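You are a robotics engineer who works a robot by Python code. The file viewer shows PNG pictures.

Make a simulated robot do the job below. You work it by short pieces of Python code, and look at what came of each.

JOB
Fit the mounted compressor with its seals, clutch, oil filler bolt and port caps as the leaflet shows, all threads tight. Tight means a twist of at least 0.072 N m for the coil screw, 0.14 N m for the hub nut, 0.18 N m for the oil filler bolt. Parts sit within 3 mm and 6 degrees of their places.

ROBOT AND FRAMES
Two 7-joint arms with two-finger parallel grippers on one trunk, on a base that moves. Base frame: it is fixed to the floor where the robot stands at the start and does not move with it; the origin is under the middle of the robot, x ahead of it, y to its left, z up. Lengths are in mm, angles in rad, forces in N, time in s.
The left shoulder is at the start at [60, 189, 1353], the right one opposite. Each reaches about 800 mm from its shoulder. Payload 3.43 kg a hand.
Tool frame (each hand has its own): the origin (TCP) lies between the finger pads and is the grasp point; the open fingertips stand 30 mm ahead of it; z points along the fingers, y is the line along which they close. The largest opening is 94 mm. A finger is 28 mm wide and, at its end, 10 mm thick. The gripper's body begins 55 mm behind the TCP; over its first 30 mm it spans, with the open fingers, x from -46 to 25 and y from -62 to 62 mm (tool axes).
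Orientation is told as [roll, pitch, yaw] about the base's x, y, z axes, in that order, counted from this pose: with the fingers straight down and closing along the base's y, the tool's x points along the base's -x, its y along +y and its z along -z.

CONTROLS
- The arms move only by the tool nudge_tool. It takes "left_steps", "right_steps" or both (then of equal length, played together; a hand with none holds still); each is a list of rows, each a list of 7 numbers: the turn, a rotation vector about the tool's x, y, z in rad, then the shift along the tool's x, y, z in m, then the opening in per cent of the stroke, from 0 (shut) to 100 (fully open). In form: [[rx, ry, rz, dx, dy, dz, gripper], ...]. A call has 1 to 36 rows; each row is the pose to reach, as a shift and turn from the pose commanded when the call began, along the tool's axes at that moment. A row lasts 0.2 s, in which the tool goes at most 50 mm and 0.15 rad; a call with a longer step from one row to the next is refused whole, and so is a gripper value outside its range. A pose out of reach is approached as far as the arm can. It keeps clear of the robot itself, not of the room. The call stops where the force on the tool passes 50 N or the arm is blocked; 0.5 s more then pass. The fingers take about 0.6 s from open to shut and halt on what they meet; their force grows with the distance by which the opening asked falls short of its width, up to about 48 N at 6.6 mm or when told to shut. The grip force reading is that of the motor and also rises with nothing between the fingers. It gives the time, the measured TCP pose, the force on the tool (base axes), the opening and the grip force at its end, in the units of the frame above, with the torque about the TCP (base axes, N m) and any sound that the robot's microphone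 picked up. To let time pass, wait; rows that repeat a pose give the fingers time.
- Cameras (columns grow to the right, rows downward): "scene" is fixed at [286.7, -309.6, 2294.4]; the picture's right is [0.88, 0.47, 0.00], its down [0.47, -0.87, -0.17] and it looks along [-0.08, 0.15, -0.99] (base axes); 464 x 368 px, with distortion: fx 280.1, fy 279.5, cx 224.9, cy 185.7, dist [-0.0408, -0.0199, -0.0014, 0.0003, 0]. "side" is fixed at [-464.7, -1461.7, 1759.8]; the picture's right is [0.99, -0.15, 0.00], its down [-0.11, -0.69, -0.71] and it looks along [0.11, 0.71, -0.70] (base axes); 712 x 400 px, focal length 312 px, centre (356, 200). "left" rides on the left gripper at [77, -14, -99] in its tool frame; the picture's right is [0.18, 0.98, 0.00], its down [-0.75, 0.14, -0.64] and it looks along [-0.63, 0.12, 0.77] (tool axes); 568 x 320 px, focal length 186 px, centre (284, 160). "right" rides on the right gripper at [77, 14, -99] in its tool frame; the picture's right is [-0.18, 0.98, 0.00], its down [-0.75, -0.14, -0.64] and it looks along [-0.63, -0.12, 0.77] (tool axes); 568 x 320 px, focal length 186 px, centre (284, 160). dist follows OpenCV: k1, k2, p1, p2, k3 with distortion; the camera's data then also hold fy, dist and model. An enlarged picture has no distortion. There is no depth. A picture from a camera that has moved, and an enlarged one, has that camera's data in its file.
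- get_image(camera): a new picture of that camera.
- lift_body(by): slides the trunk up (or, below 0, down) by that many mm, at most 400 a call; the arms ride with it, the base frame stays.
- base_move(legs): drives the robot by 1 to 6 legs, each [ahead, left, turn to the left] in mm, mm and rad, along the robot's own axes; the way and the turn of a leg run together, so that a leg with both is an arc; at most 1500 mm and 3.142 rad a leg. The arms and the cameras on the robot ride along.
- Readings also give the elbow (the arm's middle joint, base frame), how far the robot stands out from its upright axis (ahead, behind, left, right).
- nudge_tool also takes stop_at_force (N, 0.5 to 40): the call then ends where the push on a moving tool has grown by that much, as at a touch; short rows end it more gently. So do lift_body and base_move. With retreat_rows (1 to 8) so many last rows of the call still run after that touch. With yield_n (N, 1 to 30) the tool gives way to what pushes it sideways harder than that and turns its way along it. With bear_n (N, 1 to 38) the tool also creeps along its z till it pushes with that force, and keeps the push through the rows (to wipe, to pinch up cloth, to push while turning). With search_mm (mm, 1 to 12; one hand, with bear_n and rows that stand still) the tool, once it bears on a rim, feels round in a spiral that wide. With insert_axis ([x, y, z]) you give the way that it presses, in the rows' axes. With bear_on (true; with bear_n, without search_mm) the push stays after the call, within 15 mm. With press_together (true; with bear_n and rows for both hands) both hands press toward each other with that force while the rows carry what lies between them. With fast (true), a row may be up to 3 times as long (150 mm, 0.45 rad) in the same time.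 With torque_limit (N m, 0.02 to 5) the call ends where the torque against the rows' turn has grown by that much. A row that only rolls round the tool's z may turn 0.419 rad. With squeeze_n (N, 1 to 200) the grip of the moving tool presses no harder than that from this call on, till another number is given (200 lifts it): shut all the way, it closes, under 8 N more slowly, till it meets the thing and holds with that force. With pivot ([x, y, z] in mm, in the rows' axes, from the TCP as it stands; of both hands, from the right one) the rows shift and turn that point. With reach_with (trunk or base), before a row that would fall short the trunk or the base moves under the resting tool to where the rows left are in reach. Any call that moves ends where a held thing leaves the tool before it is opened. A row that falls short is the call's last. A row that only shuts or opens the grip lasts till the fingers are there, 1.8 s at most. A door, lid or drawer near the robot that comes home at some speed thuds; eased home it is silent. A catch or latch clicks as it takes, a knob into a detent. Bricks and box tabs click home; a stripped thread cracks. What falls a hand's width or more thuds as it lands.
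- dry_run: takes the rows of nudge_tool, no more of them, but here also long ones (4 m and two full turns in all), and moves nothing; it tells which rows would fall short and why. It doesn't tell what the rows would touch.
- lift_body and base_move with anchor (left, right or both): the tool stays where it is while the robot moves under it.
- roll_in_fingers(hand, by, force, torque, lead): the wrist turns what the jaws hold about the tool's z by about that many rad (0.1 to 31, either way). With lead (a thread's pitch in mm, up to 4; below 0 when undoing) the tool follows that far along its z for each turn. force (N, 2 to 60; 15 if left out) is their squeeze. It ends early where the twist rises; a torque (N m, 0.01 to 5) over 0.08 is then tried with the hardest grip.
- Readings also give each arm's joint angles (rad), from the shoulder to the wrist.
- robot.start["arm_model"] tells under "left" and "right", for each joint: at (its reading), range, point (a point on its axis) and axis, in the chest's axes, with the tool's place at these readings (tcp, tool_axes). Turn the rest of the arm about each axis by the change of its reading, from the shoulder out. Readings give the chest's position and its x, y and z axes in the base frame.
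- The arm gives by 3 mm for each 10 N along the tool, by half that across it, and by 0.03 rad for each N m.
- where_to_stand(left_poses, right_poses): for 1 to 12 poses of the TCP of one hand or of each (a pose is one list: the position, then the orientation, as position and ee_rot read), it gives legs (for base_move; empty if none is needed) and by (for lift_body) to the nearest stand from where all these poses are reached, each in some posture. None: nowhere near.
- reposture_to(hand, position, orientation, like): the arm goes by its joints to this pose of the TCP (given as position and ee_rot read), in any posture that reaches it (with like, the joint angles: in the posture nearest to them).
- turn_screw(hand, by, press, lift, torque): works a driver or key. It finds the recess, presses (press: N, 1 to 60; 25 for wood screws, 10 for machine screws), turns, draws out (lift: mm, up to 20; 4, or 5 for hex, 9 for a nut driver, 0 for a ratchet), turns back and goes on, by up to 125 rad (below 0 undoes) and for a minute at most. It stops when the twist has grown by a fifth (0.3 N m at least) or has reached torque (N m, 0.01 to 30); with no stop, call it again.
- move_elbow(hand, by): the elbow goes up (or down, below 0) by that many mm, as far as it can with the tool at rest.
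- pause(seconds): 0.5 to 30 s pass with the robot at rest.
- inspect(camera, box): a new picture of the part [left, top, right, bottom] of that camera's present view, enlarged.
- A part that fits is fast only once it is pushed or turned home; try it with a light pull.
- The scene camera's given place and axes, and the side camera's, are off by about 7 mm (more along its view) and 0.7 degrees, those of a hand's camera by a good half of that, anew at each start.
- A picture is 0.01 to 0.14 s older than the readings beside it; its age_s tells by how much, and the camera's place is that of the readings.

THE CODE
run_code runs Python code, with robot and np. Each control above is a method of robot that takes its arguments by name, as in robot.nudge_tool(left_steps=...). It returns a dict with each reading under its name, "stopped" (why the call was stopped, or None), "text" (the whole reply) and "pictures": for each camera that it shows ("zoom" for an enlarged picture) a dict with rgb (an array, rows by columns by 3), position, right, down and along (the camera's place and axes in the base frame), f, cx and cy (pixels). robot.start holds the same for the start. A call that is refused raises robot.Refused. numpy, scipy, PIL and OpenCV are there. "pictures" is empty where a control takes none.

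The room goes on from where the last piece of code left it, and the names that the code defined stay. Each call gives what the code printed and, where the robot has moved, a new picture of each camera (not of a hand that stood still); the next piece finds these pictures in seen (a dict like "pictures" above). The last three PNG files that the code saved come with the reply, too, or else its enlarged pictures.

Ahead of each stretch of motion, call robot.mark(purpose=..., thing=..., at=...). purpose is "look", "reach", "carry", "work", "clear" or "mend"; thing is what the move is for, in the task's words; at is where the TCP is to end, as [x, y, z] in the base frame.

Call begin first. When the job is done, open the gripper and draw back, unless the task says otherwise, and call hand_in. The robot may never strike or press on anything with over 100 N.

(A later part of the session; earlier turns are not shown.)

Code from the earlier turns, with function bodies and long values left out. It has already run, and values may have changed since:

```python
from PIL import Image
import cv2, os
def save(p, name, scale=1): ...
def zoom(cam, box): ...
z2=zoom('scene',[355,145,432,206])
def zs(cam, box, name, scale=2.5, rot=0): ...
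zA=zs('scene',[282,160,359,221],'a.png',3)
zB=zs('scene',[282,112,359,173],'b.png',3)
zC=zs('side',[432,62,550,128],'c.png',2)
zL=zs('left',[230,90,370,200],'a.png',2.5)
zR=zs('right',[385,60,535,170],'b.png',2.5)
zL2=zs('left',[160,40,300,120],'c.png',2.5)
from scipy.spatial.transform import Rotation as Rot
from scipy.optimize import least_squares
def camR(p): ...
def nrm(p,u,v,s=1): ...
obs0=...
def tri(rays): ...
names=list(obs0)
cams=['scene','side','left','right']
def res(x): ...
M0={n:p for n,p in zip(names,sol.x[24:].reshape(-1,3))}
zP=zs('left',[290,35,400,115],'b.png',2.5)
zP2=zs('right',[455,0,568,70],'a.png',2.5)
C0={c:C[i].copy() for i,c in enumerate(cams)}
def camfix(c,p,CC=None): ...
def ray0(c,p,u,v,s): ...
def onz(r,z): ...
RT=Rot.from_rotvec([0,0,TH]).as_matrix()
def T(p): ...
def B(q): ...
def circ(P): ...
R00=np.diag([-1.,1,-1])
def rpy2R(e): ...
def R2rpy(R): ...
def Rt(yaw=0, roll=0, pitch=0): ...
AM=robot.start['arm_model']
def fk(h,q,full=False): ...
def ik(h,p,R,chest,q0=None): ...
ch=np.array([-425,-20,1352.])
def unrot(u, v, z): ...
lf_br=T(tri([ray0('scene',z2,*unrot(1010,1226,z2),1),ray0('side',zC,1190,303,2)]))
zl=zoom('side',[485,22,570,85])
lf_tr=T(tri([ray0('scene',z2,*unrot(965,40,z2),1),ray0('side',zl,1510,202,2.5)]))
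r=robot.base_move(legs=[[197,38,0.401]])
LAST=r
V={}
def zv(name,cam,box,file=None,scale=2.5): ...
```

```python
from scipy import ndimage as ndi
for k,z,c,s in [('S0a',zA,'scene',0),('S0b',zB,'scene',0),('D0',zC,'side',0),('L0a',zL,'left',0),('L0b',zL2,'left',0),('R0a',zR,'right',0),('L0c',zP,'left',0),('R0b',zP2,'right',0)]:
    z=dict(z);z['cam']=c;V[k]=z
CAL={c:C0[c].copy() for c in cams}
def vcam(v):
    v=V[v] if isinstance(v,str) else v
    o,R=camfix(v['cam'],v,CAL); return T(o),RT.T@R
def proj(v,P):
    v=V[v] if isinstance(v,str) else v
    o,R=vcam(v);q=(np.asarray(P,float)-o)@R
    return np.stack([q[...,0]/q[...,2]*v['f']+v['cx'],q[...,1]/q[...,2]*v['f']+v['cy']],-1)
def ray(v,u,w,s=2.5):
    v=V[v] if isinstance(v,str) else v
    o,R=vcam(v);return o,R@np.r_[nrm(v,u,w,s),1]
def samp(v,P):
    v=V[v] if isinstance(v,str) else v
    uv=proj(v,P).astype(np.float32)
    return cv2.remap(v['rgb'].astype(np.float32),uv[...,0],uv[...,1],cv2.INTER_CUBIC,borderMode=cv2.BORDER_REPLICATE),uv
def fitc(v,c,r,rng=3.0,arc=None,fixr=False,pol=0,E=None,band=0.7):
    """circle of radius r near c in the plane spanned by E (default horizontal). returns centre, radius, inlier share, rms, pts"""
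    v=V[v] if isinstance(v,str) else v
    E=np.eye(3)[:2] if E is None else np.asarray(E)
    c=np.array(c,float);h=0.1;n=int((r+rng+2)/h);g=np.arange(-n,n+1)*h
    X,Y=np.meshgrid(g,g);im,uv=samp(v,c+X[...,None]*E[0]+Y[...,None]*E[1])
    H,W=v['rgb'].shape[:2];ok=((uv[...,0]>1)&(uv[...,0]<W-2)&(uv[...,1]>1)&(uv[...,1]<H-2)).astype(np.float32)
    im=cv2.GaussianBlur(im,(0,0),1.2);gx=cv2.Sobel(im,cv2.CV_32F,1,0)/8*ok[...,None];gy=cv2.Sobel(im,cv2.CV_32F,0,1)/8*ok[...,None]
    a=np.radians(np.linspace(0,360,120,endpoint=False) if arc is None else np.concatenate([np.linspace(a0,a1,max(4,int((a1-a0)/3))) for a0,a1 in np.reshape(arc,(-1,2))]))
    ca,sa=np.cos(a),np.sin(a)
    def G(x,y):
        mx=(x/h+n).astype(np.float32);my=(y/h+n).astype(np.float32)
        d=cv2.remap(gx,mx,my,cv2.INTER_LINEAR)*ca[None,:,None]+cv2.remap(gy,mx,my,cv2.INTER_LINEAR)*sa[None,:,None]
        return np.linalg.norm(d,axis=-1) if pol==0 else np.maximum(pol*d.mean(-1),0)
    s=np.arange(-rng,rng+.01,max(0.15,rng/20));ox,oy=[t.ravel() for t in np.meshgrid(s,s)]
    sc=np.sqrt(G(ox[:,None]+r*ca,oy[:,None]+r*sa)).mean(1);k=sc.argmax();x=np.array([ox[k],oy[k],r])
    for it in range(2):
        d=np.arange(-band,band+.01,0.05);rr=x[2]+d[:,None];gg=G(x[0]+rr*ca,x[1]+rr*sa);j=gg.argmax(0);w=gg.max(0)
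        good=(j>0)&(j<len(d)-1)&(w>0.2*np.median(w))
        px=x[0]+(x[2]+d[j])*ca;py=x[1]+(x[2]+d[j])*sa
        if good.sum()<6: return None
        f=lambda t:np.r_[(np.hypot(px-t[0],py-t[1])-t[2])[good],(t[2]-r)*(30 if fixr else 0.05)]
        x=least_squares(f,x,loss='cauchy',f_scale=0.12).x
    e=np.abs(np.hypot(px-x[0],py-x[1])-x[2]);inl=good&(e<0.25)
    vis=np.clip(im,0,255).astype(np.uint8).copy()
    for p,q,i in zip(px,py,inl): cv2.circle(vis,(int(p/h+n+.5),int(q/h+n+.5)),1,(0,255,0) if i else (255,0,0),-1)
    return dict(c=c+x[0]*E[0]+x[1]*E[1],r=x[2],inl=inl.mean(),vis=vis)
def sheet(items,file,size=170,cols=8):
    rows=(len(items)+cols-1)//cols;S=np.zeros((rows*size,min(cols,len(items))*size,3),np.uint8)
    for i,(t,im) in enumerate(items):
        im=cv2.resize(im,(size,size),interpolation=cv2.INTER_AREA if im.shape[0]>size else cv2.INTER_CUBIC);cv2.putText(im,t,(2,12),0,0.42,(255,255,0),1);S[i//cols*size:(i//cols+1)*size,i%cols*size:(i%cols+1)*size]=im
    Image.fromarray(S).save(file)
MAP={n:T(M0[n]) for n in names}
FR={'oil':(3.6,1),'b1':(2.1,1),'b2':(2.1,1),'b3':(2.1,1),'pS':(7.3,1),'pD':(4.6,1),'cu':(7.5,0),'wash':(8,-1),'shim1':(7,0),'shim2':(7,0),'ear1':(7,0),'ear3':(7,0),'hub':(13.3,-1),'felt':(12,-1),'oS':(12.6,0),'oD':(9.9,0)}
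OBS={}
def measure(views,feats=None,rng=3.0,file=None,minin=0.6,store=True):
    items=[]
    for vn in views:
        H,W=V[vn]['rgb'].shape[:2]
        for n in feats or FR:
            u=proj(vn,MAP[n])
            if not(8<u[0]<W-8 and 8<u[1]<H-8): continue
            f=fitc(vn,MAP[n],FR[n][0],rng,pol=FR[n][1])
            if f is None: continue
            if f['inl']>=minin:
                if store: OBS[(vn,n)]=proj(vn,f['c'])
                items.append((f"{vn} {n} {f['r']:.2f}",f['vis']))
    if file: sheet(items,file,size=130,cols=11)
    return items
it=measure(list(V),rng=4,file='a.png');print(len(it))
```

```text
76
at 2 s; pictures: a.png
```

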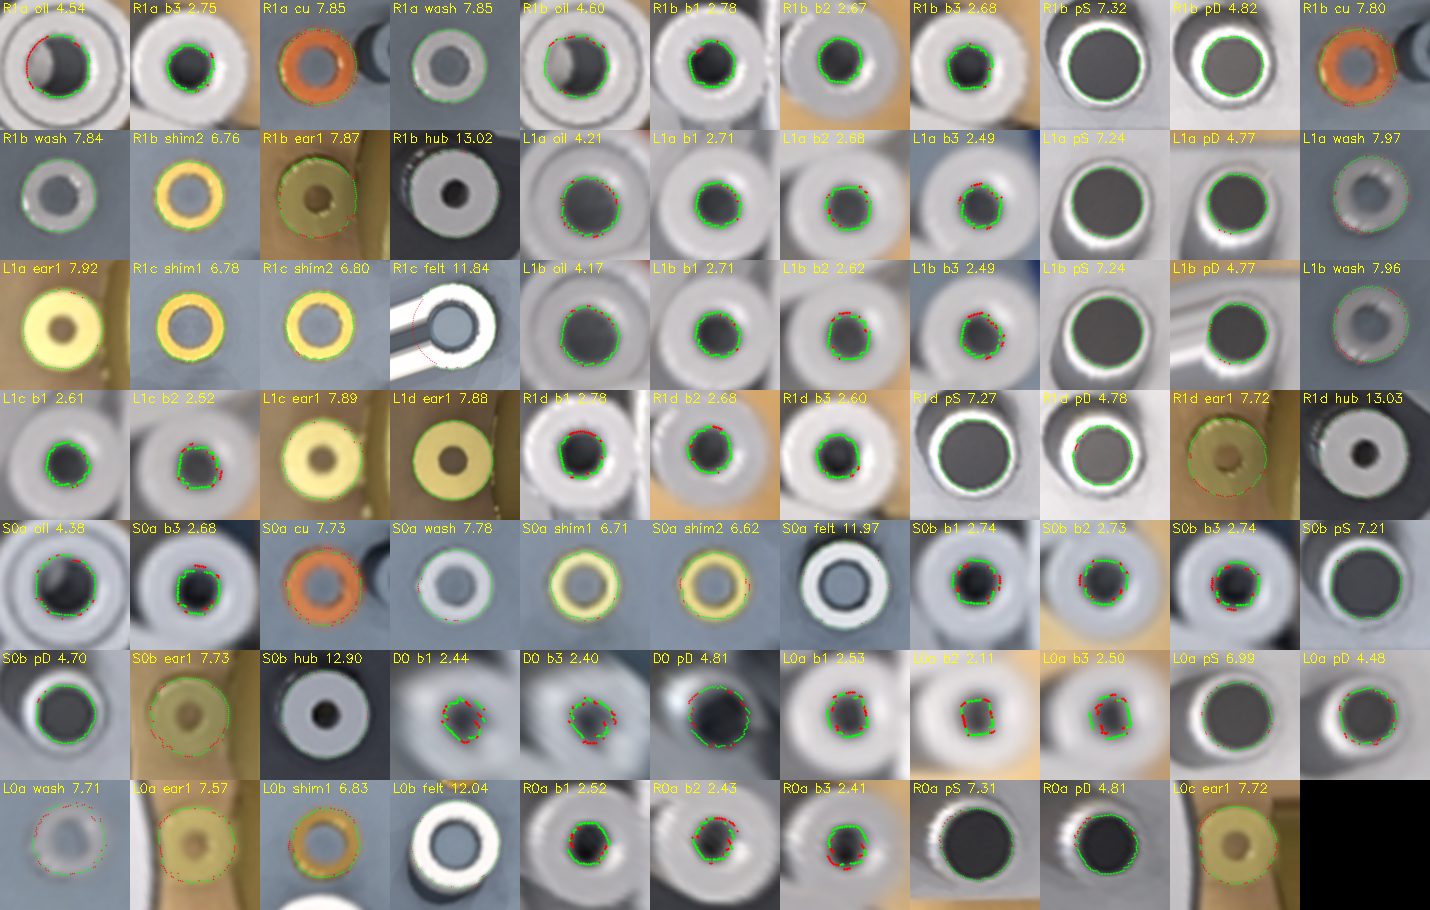

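```python
FR.update({'oil':(4.5,1),'b1':(2.72,1),'b2':(2.72,1),'b3':(2.72,1),'pS':(7.3,1),'pD':(4.8,1),'cu':(7.9,0),'wash':(7.9,-1),'shim1':(6.85,0),'shim2':(6.85,0),'ear1':(7.9,0),'hub':(13.0,-1)})
MAN={}
zname={id(zA):'S0a',id(zB):'S0b',id(zC):'D0',id(zL):'L0a',id(zL2):'L0b',id(zR):'R0a'}
for n in names:
    for c,p,u,v,s in obs0[n]:
        if n in('pulley','sdtip'): continue
        MAN[(zname[id(p)],n)]=(np.array([u,v])+.5)/s-.5
def man(vn,n,u,v,s=2.5): MAN[(vn,n)]=(np.array([u,v])+.5)/s-.5
for n,u,v in [('oS',552,160),('oD',397,192),('nut',709,137),('obolt',454,394),('seal',602,464),('red',508,555),('blue',765,482),('peg4',747,328)]: man('R1a',n,u,v)
for n,u,v in [('s1',144,79),('peg1',191,311),('bolt1',459,296),('ear3',1021,410)]: man('R1b',n,u,v)
for n,u,v in [('shaft',548,645),('pin',720,758),('oS',171,291),('nut',317,323),('obolt',87,467),('seal',282,585),('red',177,636),('blue',423,652),('peg4',393,512),('peg1',249,93)]: man('L1a',n,u,v)
def BA(sp=0.02,sr=0.0001,apply=True,skip=(),verbose=True):
    ob=[(k,p,0.25) for k,p in OBS.items() if k[0] not in skip]+[(k,p,0.9) for k,p in MAN.items() if k not in OBS and k[0] not in skip]
    cnt={}
    for k,p,s in ob: cnt.setdefault(k[1],set()).add(tuple(V[k[0]]['position']))
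    ns=[n for n in cnt if len(cnt[n])>1];ob=[o for o in ob if o[0][1] in ns]
    poses=sorted({tuple(V[k[0]]['position']) for k,p,s in ob})
    ci=np.array([cams.index(V[k[0]]['cam']) for k,p,s in ob]);ni=np.array([ns.index(k[1]) for k,p,s in ob]);pi=np.array([poses.index(tuple(V[k[0]]['position'])) for k,p,s in ob])
    Rs=np.array([RT.T@camR(V[k[0]]) for k,p,s in ob]);os_=np.array([T(V[k[0]]['position']) for k,p,s in ob])
    K=np.array([[V[k[0]]['f'],V[k[0]]['cx'],V[k[0]]['cy']] for k,p,s in ob]);uv=np.array([p for k,p,s in ob]);sg=np.array([s for k,p,s in ob])
    sg=sg*np.maximum(1,K[:,0]/np.where(ci>1,600,2000))
    def f(x,raw=False):
        C=x[:24].reshape(4,6);D=x[24:24+6*len(poses)].reshape(-1,6);P=x[24+6*len(poses):].reshape(-1,3)
        c=C[ci]+D[pi];q=np.einsum('nij,ni->nj',Rs,P[ni]-os_)-c[:,:3];q=Rot.from_rotvec(c[:,3:]).inv().apply(q)
        e=q[:,:2]/q[:,2:]*K[:,:1]+K[:,1:]-uv
        if raw: return e,q[:,2]/K[:,0]
        pr=np.array([[5]*3+[.008]*3]*2+[[2.5]*3+[.0045]*3]*2)
        e=e/sg[:,None];e=e/np.sqrt(np.sqrt(1+(e**2).sum(1,keepdims=True)/4))
        return np.r_[e.ravel(),(C/pr).ravel(),(D/np.array([sp]*3+[sr]*3)).ravel()]
    x0=np.r_[np.concatenate([CAL[c] for c in cams]),np.zeros(6*len(poses)),np.concatenate([MAP[n] for n in ns])]
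    s=least_squares(f,x0,x_scale='jac');e,mm=f(s.x,True);C=s.x[:24].reshape(4,6)
    auto=np.array([k in OBS for k,p,_ in ob])
    cov=np.linalg.pinv(s.jac.T@s.jac);sd=np.sqrt(np.diag(cov))
    if verbose:
        print('cost',round(s.cost,1),'n',len(ob),'rms mm',np.sqrt(np.mean((e*mm[:,None])[auto]**2)).round(3))
        for i,c in enumerate(cams): print(c,C[i,:3],np.degrees(C[i,3:]),'sd',sd[6*i:6*i+3])
    if apply:
        for i,c in enumerate(cams): CAL[c]=C[i].copy()
        for n,p in zip(ns,s.x[24+6*len(poses):].reshape(-1,3)): MAP[n]=p
    return s,ob,e*mm[:,None],dict(zip(poses,s.x[24:24+6*len(poses)].reshape(-1,6)))
for k in [('R1c','felt'),('L1b','pD')]: OBS.pop(k,None)
BA(apply=False);BA(0.7,0.002,apply=False)
for a,b,n in [('L1c','L1d','ear1'),('L1a','L1d','ear1'),('R1a','R1b','wash'),('R1b','R1c','shim2'),('R1b','R1d','hub'),('R1a','R1d','b3')]:
    print(a,b,(nrm(V[a],*OBS[(a,n)])-nrm(V[b],*OBS[(b,n)]))*1000, 'expected if half pixel',-500*(1/V[a]['f']-1/V[b]['f']))
print(V['R1a']['cx'],V['R1a']['cy'],V['R1a']['f']/186.4*(284-282.5)+284)
```

```text
cost 77.6 n 170 rms mm 0.151
scene [ -4.19  -6.03 -14.6 ] [-0.76 -0.47 -0.25] sd [2.8  2.71 2.67]
side [-1.96 -3.65  1.29] [-0.39 -0.04  0.17] sd [3.75 3.96 4.  ]
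left [-2.04 -1.08 -4.22] [-0.08  0.36  0.1 ] sd [1.   1.26 1.48]
right [ 4.38 -2.96  6.66] [-0.15 -0.22 -0.13] sd [1.24 1.4  1.58]
cost 53.4 n 170 rms mm 0.095
scene [ -4.04  -0.6  -12.13] [-0.52 -0.4  -0.27] sd [3.02 3.16 2.89]
side [ 0.05 -5.5   4.53] [-0.35 -0.05  0.17] sd [3.89 4.13 4.2 ]
left [-2.7  -0.08 -4.17] [-0.02  0.34  0.1 ] sd [1.44 1.55 1.69]
right [ 1.84 -2.61  6.1 ] [-0.12  0.    0.04] sd [1.52 1.6  1.69]
L1c L1d [-0.52 -0.54] expected if half pixel -0.5519437230200099
L1a L1d [-0.46 -0.36] expected if half pixel -0.46811334625276446
R1a R1b [0.16 0.16] expected if half pixel 0.12576927679918737
R1b R1c [-0.15 -0.14] expected if half pixel -0.16762210894020557
R1b R1d [0.08 0.31] expected if half pixel 0.1676108689409471
R1a R1d [0.46 0.63] expected if half pixel 0.2933801457401345
289.6 320.0 289.6475321888412
at 2 s; pictures: none, as the robot has not moved
```

```python
for k in V:
    V[k]['cx']-=0.5;V[k]['cy']-=0.5
def zv(name,cam,box,file=None,scale=2.5):
    z=dict(zoom(cam,[float(b) for b in box])); z['cam']=cam; z['cx']-=.5; z['cy']-=.5; V[name]=z
    if file: save(z,file,scale)
    return z
BA(apply=False);s,ob,e,D=BA(0.7,0.002)
for k,d in D.items(): print(np.array(k),d[:3],np.degrees(d[3:]))
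it=measure(list(V),rng=1.5)
for k in [('R1c','felt'),('L1b','pD'),('L1a','cu'),('L1b','cu'),('L1c','cu'),('R1d','shim2'),('R1d','cu'),('R1d','wash')]: OBS.pop(k,None)
BA(apply=False);s,ob,e,D=BA(0.7,0.002)
for n in MAP: print(n,MAP[n],end='; ')
print([(o[0],np.round(x,1).tolist()) for o,x in zip(ob,e) if np.linalg.norm(x)>0.6])
```

```text
cost 74.5 n 170 rms mm 0.141
scene [ -4.78  -6.08 -14.72] [-0.75 -0.46 -0.27] sd [2.8  2.72 2.67]
side [-1.74 -3.91  1.36] [-0.37 -0.06  0.15] sd [3.75 3.96 4.  ]
left [-2.26 -1.21 -4.19] [-0.07  0.36  0.09] sd [1.   1.26 1.48]
right [ 4.31 -2.99  6.58] [-0.14 -0.22 -0.15] sd [1.24 1.39 1.58]
cost 50.6 n 170 rms mm 0.086
scene [ -4.55  -0.97 -12.31] [-0.51 -0.39 -0.28] sd [3.02 3.16 2.89]
side [ 0.15 -5.66  4.49] [-0.33 -0.06  0.16] sd [3.89 4.13 4.19]
left [-2.84 -0.09 -4.07] [-0.01  0.34  0.1 ] sd [1.44 1.55 1.69]
right [ 1.9  -2.63  6.1 ] [-0.1  -0.    0.04] sd [1.52 1.6  1.69]
[ -464.7 -1461.7  1759.8] [ 0.   -0.11  0.09] [-0.02 -0.    0.01]
[ 260.8  -75.3 1310.3] [-0.16 -0.18  0.46] [ 0.05 -0.02  0.03]
[ 275.   203.5 1278.3] [ 0.22 -0.   -0.35] [-0.04  0.05 -0.05]
[ 286.7 -309.6 2294.4] [-0.09 -0.02 -0.24] [-0.03 -0.02 -0.02]
[ 362.4  372.5 1278.2] [-0.44 -0.01  0.03] [0.03 0.01 0.07]
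[ 457.4  107.9 1309.5] [ 0.31 -0.03  0.01] [-0.07  0.02 -0.02]
cost 77.7 n 170 rms mm 0.149
scene [ -4.94  -5.91 -14.87] [-0.74 -0.45 -0.27] sd [2.8  2.7  2.65]
side [-1.61 -4.16  1.53] [-0.39 -0.05  0.13] sd [3.73 3.96 3.91]
left [-2.36 -1.2  -4.16] [-0.07  0.36  0.1 ] sd [1.   1.26 1.48]
right [ 4.29 -2.98  6.62] [-0.13 -0.22 -0.15] sd [1.23 1.38 1.58]
cost 53.4 n 170 rms mm 0.097
scene [ -4.77  -0.79 -12.38] [-0.51 -0.39 -0.28] sd [3.02 3.15 2.86]
side [ 0.24 -5.91  4.56] [-0.34 -0.06  0.15] sd [3.87 4.13 4.13]
left [-2.89 -0.07 -4.03] [-0.01  0.35  0.1 ] sd [1.44 1.55 1.69]
right [ 1.9  -2.63  6.13] [-0.1  -0.    0.04] sd [1.51 1.6  1.69]
oil [ -3.13 -81.53 911.4 ]; shaft [  -2.77    1.07 1013.06]; b1 [-59.17   1.4  951.3 ]; b2 [ 16.49  54.15 951.51]; b3 [ 16.27 -51.77 951.35]; pin [ 53.35   1.07 957.55]; pS [-88.49  24.39 926.83]; pD [-88.6  -22.48 926.79]; bolt1 [-55.85 -57.35 863.12]; nut [ -14.46 -128.1   874.21]; cu [  24.31 -125.19  860.31]; wash [  38.44 -171.56  859.92]; seal [  72.83 -176.5   864.5 ]; obolt [  38.01 -207.74  876.56]; blue [  82.11 -131.57  873.83]; red [  90.91 -207.9   873.79]; oS [ -14.43 -167.88  869.88]; oD [ -14.16 -207.8   869.6 ]; felt [-172.72 -167.54  871.69]; shim1 [-167.71 -197.1   859.36]; shim2 [ -80.81 -148.63  858.15]; peg0 [-173.06 -127.94  869.13]; s1 [-119.95 -127.71  873.48]; s2 [-119.97 -167.74  873.97]; s3 [-120.03 -207.69  873.77]; matc [-196.86 -229.99  855.66]; hub [117.32 149.85 871.21]; ear1 [-68.72 150.82 854.66]; ear3 [  6.52  98.04 853.71]; coil [-12.91 151.95 878.57]; ring [-142.34   72.62  860.99]; sdhole [-197.53  -89.55  883.14]; sdtip [-190.2    98.19  854.24]; pulley [-145.88  148.75  875.98]; clip [ 145.66 -170.85  867.63]; peg1 [ -67.28 -127.87  869.32]; peg4 [  38.16 -128.4   869.57]; [(('L0a', 'oil'), [0.6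, -0.2]), (('D0', 'b2'), [0.5, 0.5]), (('L0a', 'pin'), [0.3, 0.7]), (('L0a', 'nut'), [-0.7, 0.3]), (('D0', 'cu'), [-0.4, -0.7]), (('D0', 'seal'), [-0.7, 0.3]), (('L0a', 'blue'), [-0.7, 1.4]), (('L0a', 'red'), [-0.8, 2.8]), (('D0', 'red'), [-0.3, 0.7]), (('L0a', 'oS'), [-1.2, 0.3]), (('R0a', 'hub'), [0.4, 0.9]), (('R0a', 'ear1'), [1.6, -0.7]), (('S0b', 'coil'), [-0.7, -0.9]), (('R0a', 'coil'), [-0.4, 2.4]), (('D0', 'coil'), [-0.6, 0.2]), (('D0', 'sdhole'), [-0.7, -0.2]), (('D0', 'clip'), [0.6, 0.2]), (('D0', 'peg1'), [1.1, -0.4]), (('L0a', 'peg4'), [-0.7, 0.4]), (('D0', 'peg4'), [0.1, -0.6]), (('L1a', 'seal'), [-0.1, 0.7]), (('L1a', 'blue'), [0.5, -0.6]), (('L1a', 'peg4'), [0.7, -0.5]), (('L1a', 'peg1'), [0.5, -0.5])]
at 2 s; pictures: none, as the robot has not moved
```

```python
zv('Rf1','right',[150,115,245,225]);zv('Rf2','right',[330,85,425,200]);zv('Lf1','left',[150,90,245,200]);zv('Lf2','left',[320,110,415,225])
MOUNT={'left':(np.array([77,-14,-99.]),None),'right':(np.array([77,14,-99.]),None)}
def nomR(h):
    s=1 if h=='left' else -1
    al=np.array([-0.6317,s*0.1178,0.7662]);al/=np.linalg.norm(al);rt=np.array([s*0.1833,0.9831,0]);rt-=al*(al@rt);rt/=np.linalg.norm(rt)
    return np.array([rt,np.cross(al,rt),al]).T
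MOUNT={h:(MOUNT[h][0],nomR(h)) for h in MOUNT}
def toolpose(v):
    """tool pose (bench frame) from the camera's reported place"""
    v=V[v] if isinstance(v,str) else v
    t,Rm=MOUNT[v['cam']];R=RT.T@camR(v)@Rm.T;return T(v['position'])-R@t,R
def tproj(v,Q):
    p,R=toolpose(v);return proj(v,p+np.asarray(Q,float)@R.T)
def draw(v,polys,scale=2.5,tool=False,crop=None):
    vv=V[v] if isinstance(v,str) else v
    im=np.array(Image.fromarray(vv['rgb']).resize((int(vv['rgb'].shape[1]*scale),int(vv['rgb'].shape[0]*scale)),Image.LANCZOS))
    for P in polys:
        uv=((tproj(v,P) if tool else proj(v,P))+.5)*scale-.5
        if len(uv)==1: cv2.drawMarker(im,tuple(int(round(t)) for t in uv[0]),(255,0,255),cv2.MARKER_CROSS,10,1)
        else: cv2.polylines(im,[np.round(uv*16).astype(np.int32)],False,(0,255,0),1,cv2.LINE_AA,4)
    return im
def ring(c,r,n=48):
    a=np.linspace(0,2*np.pi,n+1);return np.asarray(c,float)+r*np.c_[np.cos(a),np.sin(a),0*a]
def fing(w):
    return [[[14,s*w/2,-20],[14,s*w/2,30],[-14,s*w/2,30],[-14,s*w/2,-20]] for s in(1,-1)]+[[[14,s*w/2,30],[14,s*(w/2+10),30],[14,s*(w/2+10),10]] for s in(1,-1)]
ims=[draw(k,fing(94.1),tool=True)[:,300:1010] for k in ['Rf1','Rf2','Lf1','Lf2']]
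Image.fromarray(np.hstack(ims[:2])).save('a.png');Image.fromarray(np.hstack(ims[2:])).save('b.png')
```

```text
at 2 s; pictures: a.png, b.png
```

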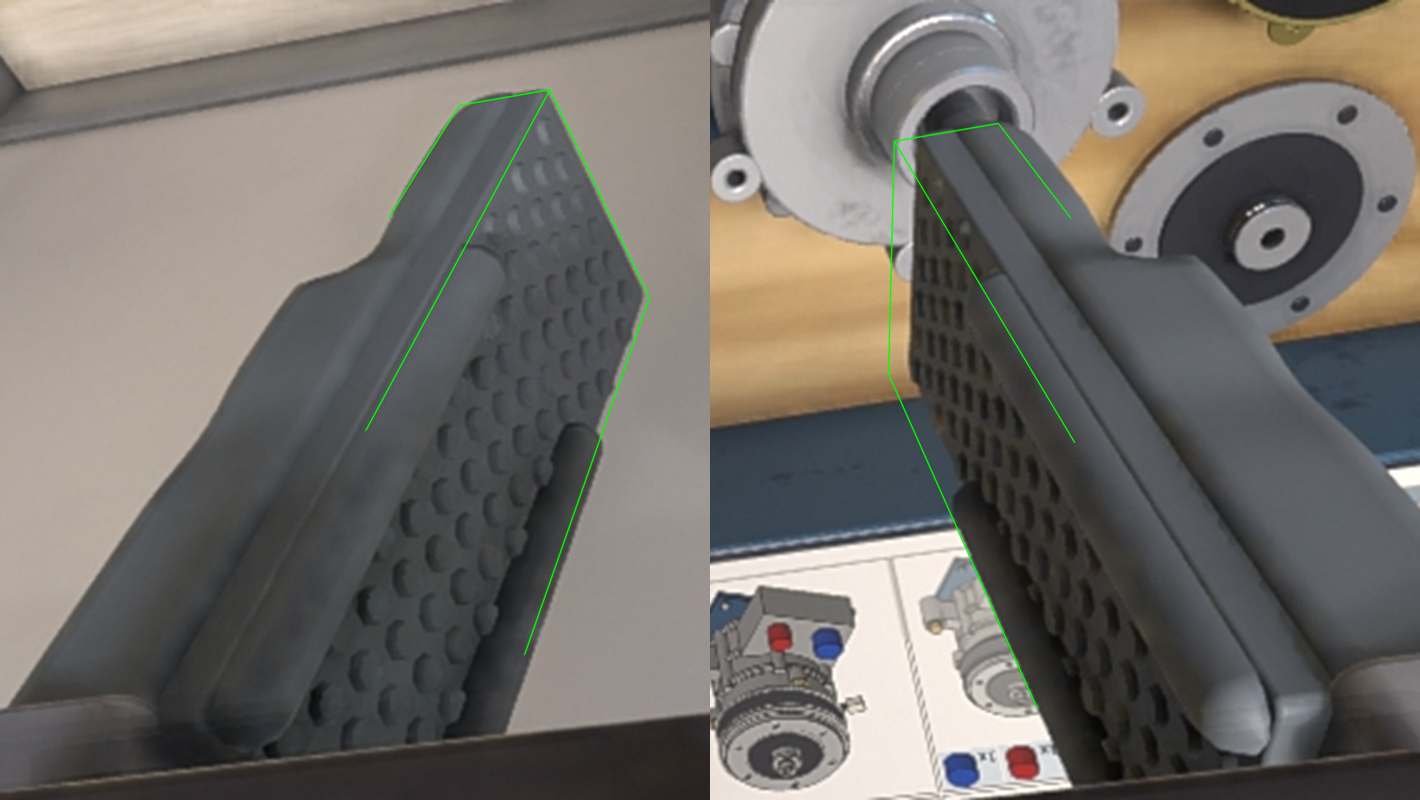

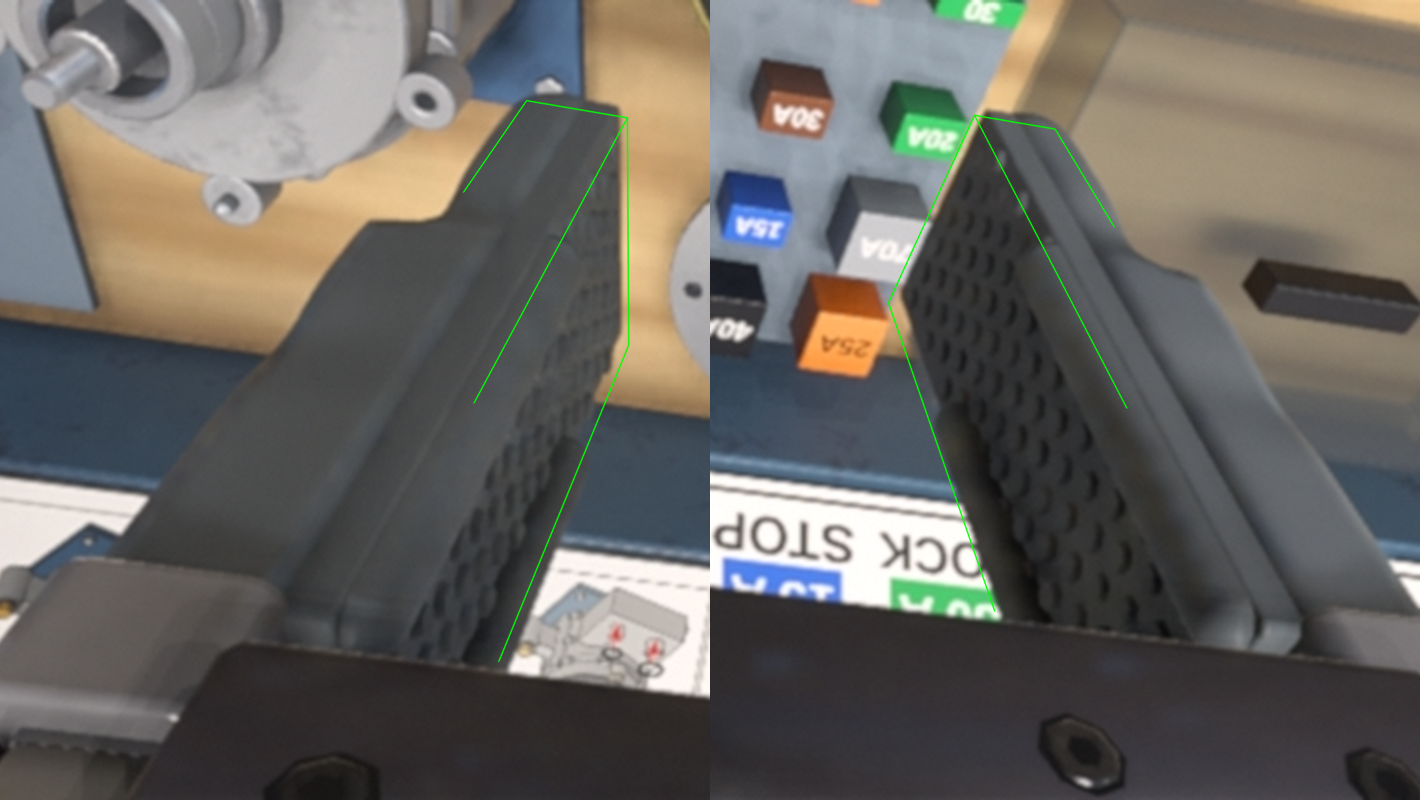

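```python
FOB=[('Rf1',[1,-1],(849,90)),('Rf1',[-1,-1],(944,296)),('Rf2',[1,1],(503,133)),('Rf2',[-1,1],(500,376)),
     ('Lf1',[1,-1],(919,107)),('Lf1',[-1,-1],(920,333)),('Lf2',[1,1],(575,111)),('Lf2',[-1,1],(490,292))]
FOB=[(v,s,(np.array(p)+.5)/2.5-.5,94.1) for v,s,p in FOB]
def BA(sp=0.4,sr=0.0012,apply=True,skip=(),verbose=True,fitf=False):
    ob=[(k,p,0.25) for k,p in OBS.items() if k[0] not in skip]+[(k,p,0.9) for k,p in MAN.items() if k not in OBS and k[0] not in skip]
    cnt={}
    for k,p,s in ob: cnt.setdefault(k[1],set()).add(tuple(V[k[0]]['position']))
    ns=[n for n in cnt if len(cnt[n])>1];ob=[o for o in ob if o[0][1] in ns]
    poses=sorted({tuple(V[k[0]]['position']) for k,p,s in ob})
    ci=np.array([cams.index(V[k[0]]['cam']) for k,p,s in ob]);ni=np.array([ns.index(k[1]) for k,p,s in ob]);pi=np.array([poses.index(tuple(V[k[0]]['position'])) for k,p,s in ob])
    Rs=np.array([RT.T@camR(V[k[0]]) for k,p,s in ob]);os_=np.array([T(V[k[0]]['position']) for k,p,s in ob])
    K=np.array([[V[k[0]]['f'],V[k[0]]['cx'],V[k[0]]['cy']] for k,p,s in ob]);uv=np.array([p for k,p,s in ob]);sg=np.array([s for k,p,s in ob])
    sg=sg*np.maximum(1,K[:,0]/np.where(ci>1,600,2000));n0=24+7
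    def f(x,raw=False):
        C=x[:24].reshape(4,6);g=x[24:27];fs=1+x[27:31];D=x[n0:n0+6*len(poses)].reshape(-1,6);P=x[n0+6*len(poses):].reshape(-1,3)
        c=C[ci]+D[pi];q=np.einsum('nij,ni->nj',Rs,P[ni]-os_)-c[:,:3];q=Rot.from_rotvec(c[:,3:]).inv().apply(q)
        e=q[:,:2]/q[:,2:]*K[:,:1]*fs[ci,None]+K[:,1:]-uv
        if raw: return e,q[:,2]/K[:,0]
        pr=np.array([[7]*3+[.008]*3]*2+[[3]*3+[.0045]*3]*2)
        e=e/sg[:,None];e=e/np.sqrt(np.sqrt(1+(e**2).sum(1,keepdims=True)/4))
        ef=[]
        for vn,s,p,w in FOB:
            v=V[vn];k=cams.index(v['cam']);t,Rm=MOUNT[v['cam']]
            q=Rot.from_rotvec(C[k,3:]).inv().apply(Rm.T@(np.array([s[0]*(14+g[0]),s[1]*(w/2+g[1]),30+g[2]])-t)-C[k,:3])
            ef+=list((q[:2]/q[2]*v['f']*fs[k]+[v['cx'],v['cy']]-p)/1.0)
        return np.r_[e.ravel(),ef,(C/pr).ravel(),g/[.5,1,.3],x[27:31]/(0.01 if fitf else 1e-5),(D/np.array([sp]*3+[sr]*3)).ravel()]
    x0=np.r_[np.concatenate([CAL[c] for c in cams]),np.zeros(7+6*len(poses)),np.concatenate([MAP[n] for n in ns])]
    s=least_squares(f,x0,x_scale='jac');e,mm=f(s.x,True);C=s.x[:24].reshape(4,6)
    auto=np.array([k in OBS for k,p,_ in ob])
    cov=np.linalg.pinv(s.jac.T@s.jac,rcond=1e-20);sd=np.sqrt(np.abs(np.diag(cov)))
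    if verbose:
        print('cost',round(s.cost,1),'n',len(ob),'rms mm',np.sqrt(np.mean((e*mm[:,None])[auto]**2)).round(3),'finger',s.x[24:27],'f%',100*s.x[27:31])
        for i,c in enumerate(cams):
            if i>1: print(c,C[i,:3],np.degrees(C[i,3:]),'sd',sd[6*i:6*i+3])
    if apply:
        for i,c in enumerate(cams): CAL[c]=C[i].copy()
        for n,p in zip(ns,s.x[n0+6*len(poses):].reshape(-1,3)): MAP[n]=p
    return s,ob,e*mm[:,None],dict(zip(poses,s.x[n0:n0+6*len(poses)].reshape(-1,6)))
BA(0.02,1e-4,apply=False,fitf=True);BA();print(MAP['seal'],MAP['wash'],MAP['shaft'])

from scipy.spatial.transform import Slerp
def campose(h):
    p=dict(robot.get_image(camera=h)['pictures'][h]);p['cam']=h;return toolpose(p)
def readpose(h,r=None):
    r=r or LAST;return T(r[h+'_position']),RT.T@rpy2R(r[h+'_ee_rot'])
def ypr(R): return np.degrees(R2rpy(R))
CMD={h:campose(h) for h in('left','right')};GR={'left':100.,'right':100.}
def pct(w): return float(np.clip(w/94*100,0,100))
def densify(start,wps,g0,blend):
    """polyline with rounded corners; wps: (pos,R or None,grip or None)"""
    P=[np.array(start[0],float)];Rs=[start[1]];G=[g0]
    for w in wps:
        w=list(w)+[None]*2;P.append(np.array(w[0],float));Rs.append(Rs[-1] if w[1] is None else w[1]);G.append(G[-1] if w[2] is None else w[2])
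    P=np.array(P);n=len(P)-1;L=np.linalg.norm(np.diff(P,axis=0),axis=1)
    t=np.linspace(0,n,n*200+1);pos=np.c_[[np.interp(t,np.arange(n+1),P[:,k]) for k in range(3)]].T
    for i in range(1,n):
        if min(L[i-1],L[i])<1e-6: continue
        b=min(blend,.45*L[i-1],.45*L[i]);a0=b/L[i-1];a1=b/L[i]
        if b<=0: continue
        A=P[i]+(P[i-1]-P[i])*a0;Cc=P[i]+(P[i+1]-P[i])*a1;m=(t>i-a0)&(t<i+a1)
        s=np.where(t[m]<i,.5*(t[m]-i+a0)/a0,.5+.5*(t[m]-i)/a1)[:,None];pos[m]=(1-s)**2*A+2*s*(1-s)*P[i]+s*s*Cc
    rot=Slerp(np.arange(n+1),Rot.from_matrix(Rs))(t);g=np.interp(t,np.arange(n+1),G)
    return pos,rot,g
def plan(h,wps,step=38,turn=0.125,blend=35,N=None):
    pos,rot,g=densify(CMD[h],wps,GR[h],blend)
    d=np.maximum(np.linalg.norm(np.diff(pos,axis=0),axis=1)/step,(rot[:-1].inv()*rot[1:]).magnitude()/turn)+1e-6
    s=np.r_[0,np.cumsum(d)]
    if N is None: N=int(np.ceil(s[-1]+1.5))
    w=np.ones(N);w[0]=.55
    if N>1: w[-1]=.3
    if N>2: w[-2]=.65
    k=np.clip(np.searchsorted(s,np.cumsum(w)/w.sum()*s[-1]-1e-9),0,len(s)-1);k[-1]=len(s)-1
    return [(pos[i],rot[i].as_matrix(),g[i]) for i in k]
def torows(h,seq,pivot=None):
    p0,R0=CMD[h];pv=np.zeros(3) if pivot is None else np.array(pivot,float)
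    return [[*map(float,Rot.from_matrix(R0.T@R).as_rotvec()),*map(float,R0.T@(p+R@pv-p0-R0@pv)/1000),float(g)] for p,R,g in seq]
def report(r,hands):
    for h in hands:
        p,R=campose(h);pr,Rr=readpose(h,r)
        print(h,'cam',p,ypr(R),'| -cmd',p-CMD[h][0],'| read-cam',pr-p,'| F',RT.T@np.array(r[h+'_ft_force']),'Tq',np.round(RT.T@np.array(r[h+'_torque']),3).tolist(),'w',r[h+'_grip_width'],'g',r[h+'_grip_force'])
    ex=[l for l in r['text'].split('\n') if not l.startswith(('time','left_','right_','trunk','robot x','stands','chest','at '))]
    if r['stopped'] or ex: print('STOP',r['stopped'],ex)
def run(seqs,quiet=False,resync=None,**kw):
    global LAST
    r=robot.nudge_tool(**{h+'_steps':torows(h,s,kw.get('pivot')) for h,s in seqs.items()},**kw);LAST=r
    for h,s in seqs.items(): CMD[h]=(s[-1][0].copy(),s[-1][1].copy());GR[h]=s[-1][2]
    if not quiet or r['stopped']: report(r,seqs)
    if resync or (resync is None and (r['stopped'] or 'bear_n' in kw or 'yield_n' in kw)):
        for h in seqs: CMD[h]=campose(h)
    return r
def go(h,*wps,step=38,turn=0.125,blend=35,hold=0,**kw):
    s=plan(h,wps,step,turn,blend);s+=[s[-1]]*hold
    while len(s)>36:
        r=run({h:s[:30]},quiet=True,**kw);s=s[30:]
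        if r['stopped']: return r
    return run({h:s},**kw)
def go2(L,Rr,step=38,turn=0.125,blend=35,**kw):
    N=max(len(plan('left',L,step,turn,blend)),len(plan('right',Rr,step,turn,blend)))
    return run({'left':plan('left',L,step,turn,blend,N),'right':plan('right',Rr,step,turn,blend,N)},**kw)
def mark(p,t,at): robot.mark(purpose=p,thing=t,at=[float(round(x,1)) for x in B(at)])
def zat(name,cam,P,half=25,file=None,scale=2.5,tool=False):
    """enlarged view about a bench point (or a tool point), half = half height in native pixels"""
    p=dict(robot.get_image(camera=cam)['pictures'][cam]);p['cam']=cam
    u,v=tproj(p,P) if tool else proj(p,P);H,W=p['rgb'].shape[:2];hw=half*W/H
    u=np.clip(u,hw,W-hw);v=np.clip(v,half,H-half)
    return zv(name,cam,[u-hw,v-half,u+hw,v+half],file,scale)
print(CMD['right'][0],ypr(CMD['right'][1]))
S=MAP['seal'].copy()
mark('reach','shaft seal',[S[0],S[1],891])
r=go('right',([S[0]-10,S[1],1010],Rt(-60),pct(40)),([S[0],S[1],930],Rt(-70),pct(32)))
zat('R2a','right',MAP['seal'],40,'a.png')
```

```text
cost 92.1 n 170 rms mm 0.165 finger [0.11 1.84 0.04] f% [-0.88 -0.08  0.02  0.46]
left [-3.17  1.28 -5.88] [0.1  0.24 0.24] sd [0.26 0.35 1.43]
right [ 1.74 -1.97  3.5 ] [-0.09 -0.21  0.02] sd [0.24 0.39 1.41]
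cost 61.9 n 170 rms mm 0.094 finger [-0.08  1.1   0.  ] f% [-0.  0. -0.  0.]
left [-3.35  0.9  -3.98] [-0.    0.38  0.15] sd [0.32 0.46 1.51]
right [ 1.06 -2.48  6.57] [-0.1  -0.01  0.07] sd [0.29 0.42 1.46]
[  73.7  -177.42  863.77] [  39.26 -172.46  859.18] [  -1.89    0.45 1012.7 ]
[ -85.89 -112.19 1210.15] [-0.02  0.27 -0.47]
right cam [  74.05 -176.28  931.91] [  0.34   0.   -69.96] | -cmd [0.35 1.14 1.91] | read-cam [-0.68 -0.98 -0.21] | F [ 0.16 -0.39  0.7 ] Tq [0.005, -0.013, 0.0] w 31.7 g 0.1
STOP None ["right joints allow a turn about the tool's z of: [1.571, -4.189]"]
at 6 s; pictures: scene, right, side, a.png
```

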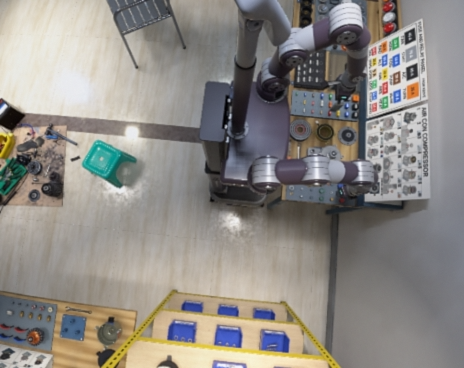

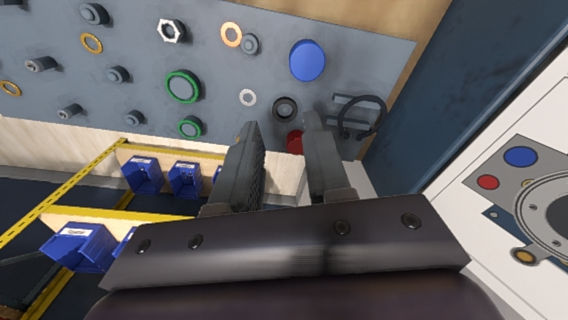

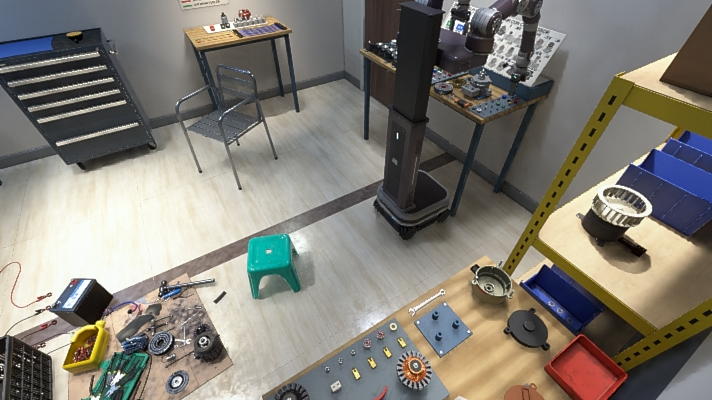

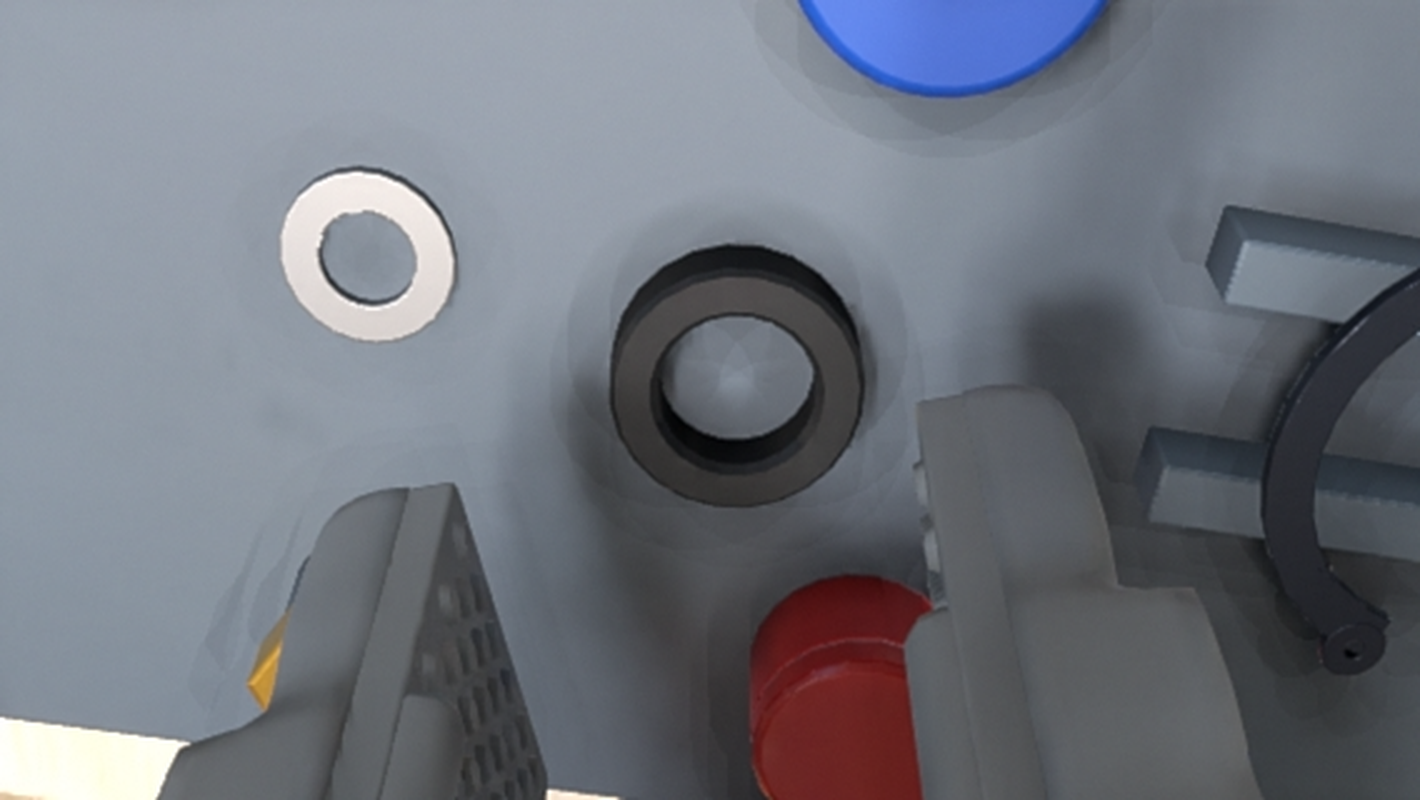

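```python
zv('R2b','right',[140,5,290,95],'a.png');zv('R2c','right',[0,0,160,125]);zv('R2d','right',[270,35,400,150],'b.png');zv('R2e','right',[130,60,260,145])
FR['seal']=(11.8,0)
it=measure(['R2a','R2b','R2c','R2e'],['wash','cu','shim1','shim2'],rng=2.5,file='c.png')
print(len(it))
f=fitc('R2a',MAP['seal'],8,2);print(f['c'],f['r'],f['inl'])
```

```text
4
[  75.99 -176.89  863.77] 7.874279392093836 0.825
at 6 s; pictures: a.png, b.png, c.png
```

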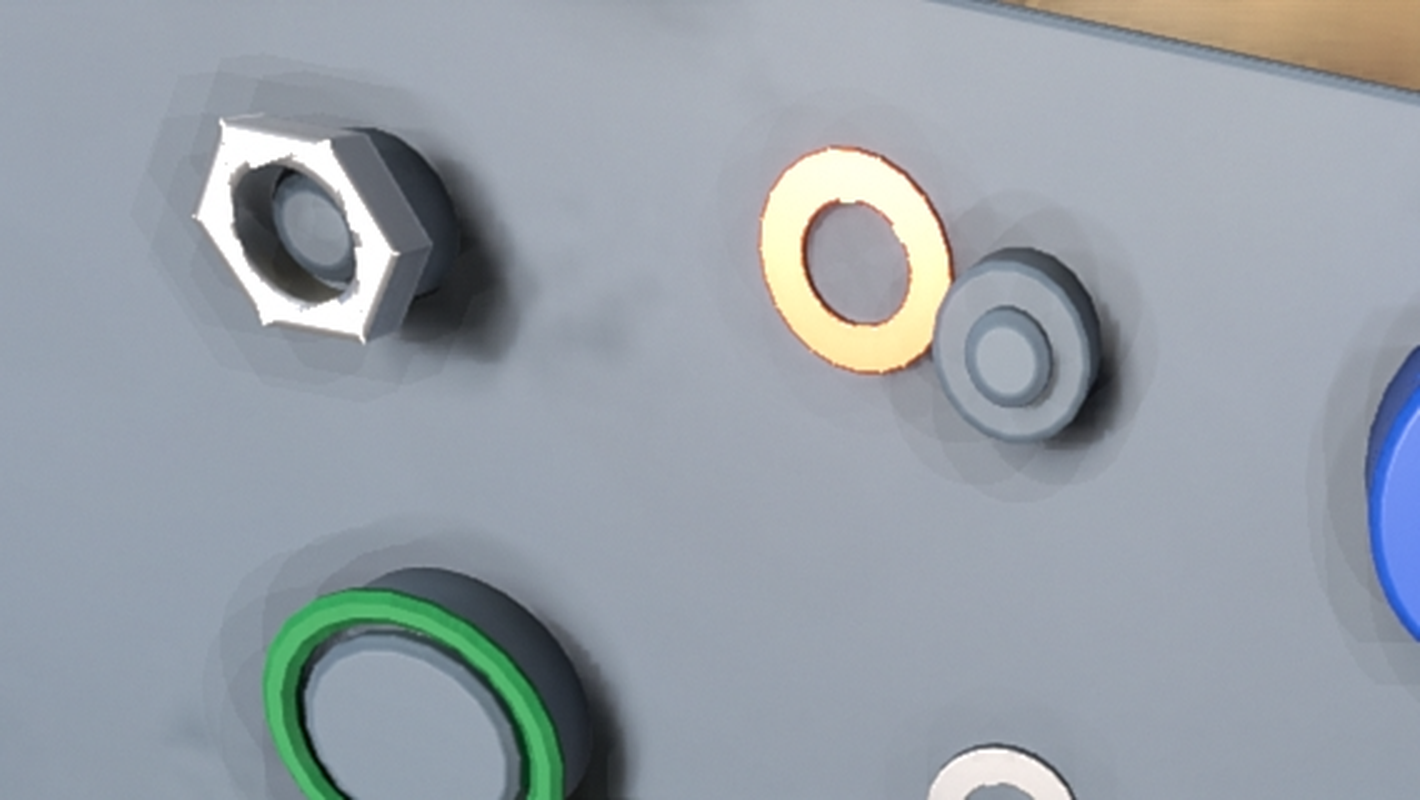

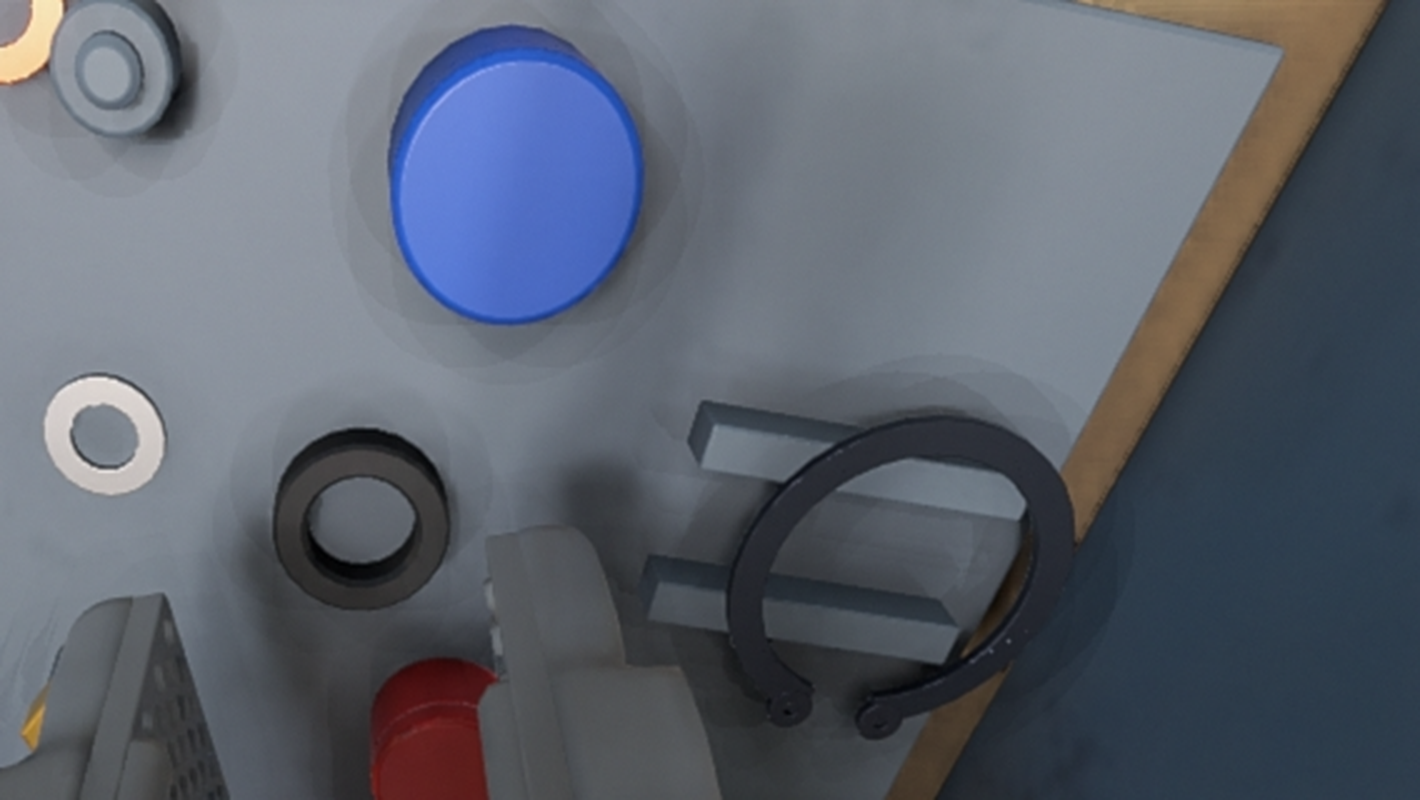

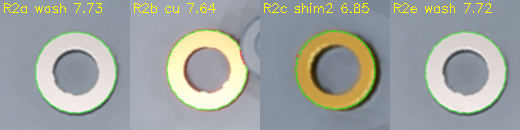

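```python
for n,u,v in [('nut',295,230),('peg4',1005,358)]: man('R2b',n,u,v)
man('R2d','blue',517,188);man('R2a','seal',737,391)
s,ob,e,D=BA(0.02,1e-4,apply=False);s,ob,e,D=BA(0.7,0.002)
for k,d in D.items(): print(np.array(k),d[:3],np.degrees(d[3:]))
for n in ['seal','wash','cu','shim2','shim1','shaft','b1','b2','b3','nut','blue']: print(n,MAP[n])
f=fitc('R2a',MAP['seal'],8,2);print(f['c'],f['r'],f['inl'])
f=fitc('R2a',MAP['seal'],11.8,2,arc=[-160,20]);print(f['c'],f['r'],f['inl'])
for dz in(4,5,6,7):
    f=fitc('R2a',MAP['seal']-[0,0,dz],11.8,2,arc=[50,170],fixr=True,pol=1);print(dz,f['c'],f['r'],f['inl'])
print(campose('right')[0])
```

```text
cost 114.8 n 178 rms mm 0.205 finger [-0.45 -0.12 -0.06] f% [-0. -0. -0.  0.]
left [-3.29  0.73 -0.38] [0.21 0.34 0.14] sd [0.2  0.27 0.5 ]
right [ 1.55 -2.87 10.6 ] [-0.13 -0.12 -0.09] sd [0.15 0.26 0.44]
cost 62.4 n 178 rms mm 0.1 finger [-0.23  0.58 -0.02] f% [-0.  0. -0.  0.]
left [-3.39  0.63 -2.38] [-0.03  0.42  0.13] sd [0.35 0.42 1.24]
right [ 0.92 -2.66  8.15] [-0.08  0.03  0.06] sd [0.32 0.39 1.15]
[ -464.7 -1461.7  1759.8] [-0.01 -0.06  0.  ] [-0.03 -0.    0.01]
[ 260.8  -75.3 1310.3] [-0.1  -0.12  0.45] [ 0.04 -0.01  0.04]
[ 275.   203.5 1278.3] [ 0.25 -0.3  -0.32] [ 0.02  0.05 -0.06]
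[ 286.7 -309.6 2294.4] [-0.05  0.01 -0.15] [-0.03 -0.02 -0.02]
[ 362.4  372.5 1278.2] [-0.49 -0.14  0.11] [0.02 0.02 0.09]
[ 457.4  107.9 1309.5] [0.51 0.51 0.12] [-0.1   0.03 -0.01]
[ 663.   193.2 1031. ] [-0.32  0.09 -0.08] [-0.02  0.01  0.04]
seal [  75.94 -177.69  861.15]
wash [  41.03 -172.53  856.61]
cu [  27.01 -126.18  856.78]
shim2 [ -78.9  -149.55  855.66]
shim1 [-166.01 -198.23  856.33]
shaft [  -0.46    0.59 1010.73]
b1 [-57.06   0.97 948.68]
b2 [ 18.91  53.96 948.93]
b3 [ 18.71 -52.4  948.65]
nut [ -11.88 -128.93  870.79]
blue [  85.06 -132.32  870.53]
[  76.25 -178.3   861.15] 7.9503017432623 0.8416666666666667
[  76.28 -177.8   861.15] 11.88328031797027 1.0
4 [  76.14 -177.08  857.15] 11.799901104662844 1.0
5 [  76.2  -177.46  856.15] 11.79993803812964 1.0
6 [  76.27 -177.83  855.15] 11.800080457667805 1.0
7 [  76.31 -178.19  854.15] 11.800119973631782 1.0
[  74.05 -176.28  931.91]
at 6 s; pictures: none, as the robot has not moved
```

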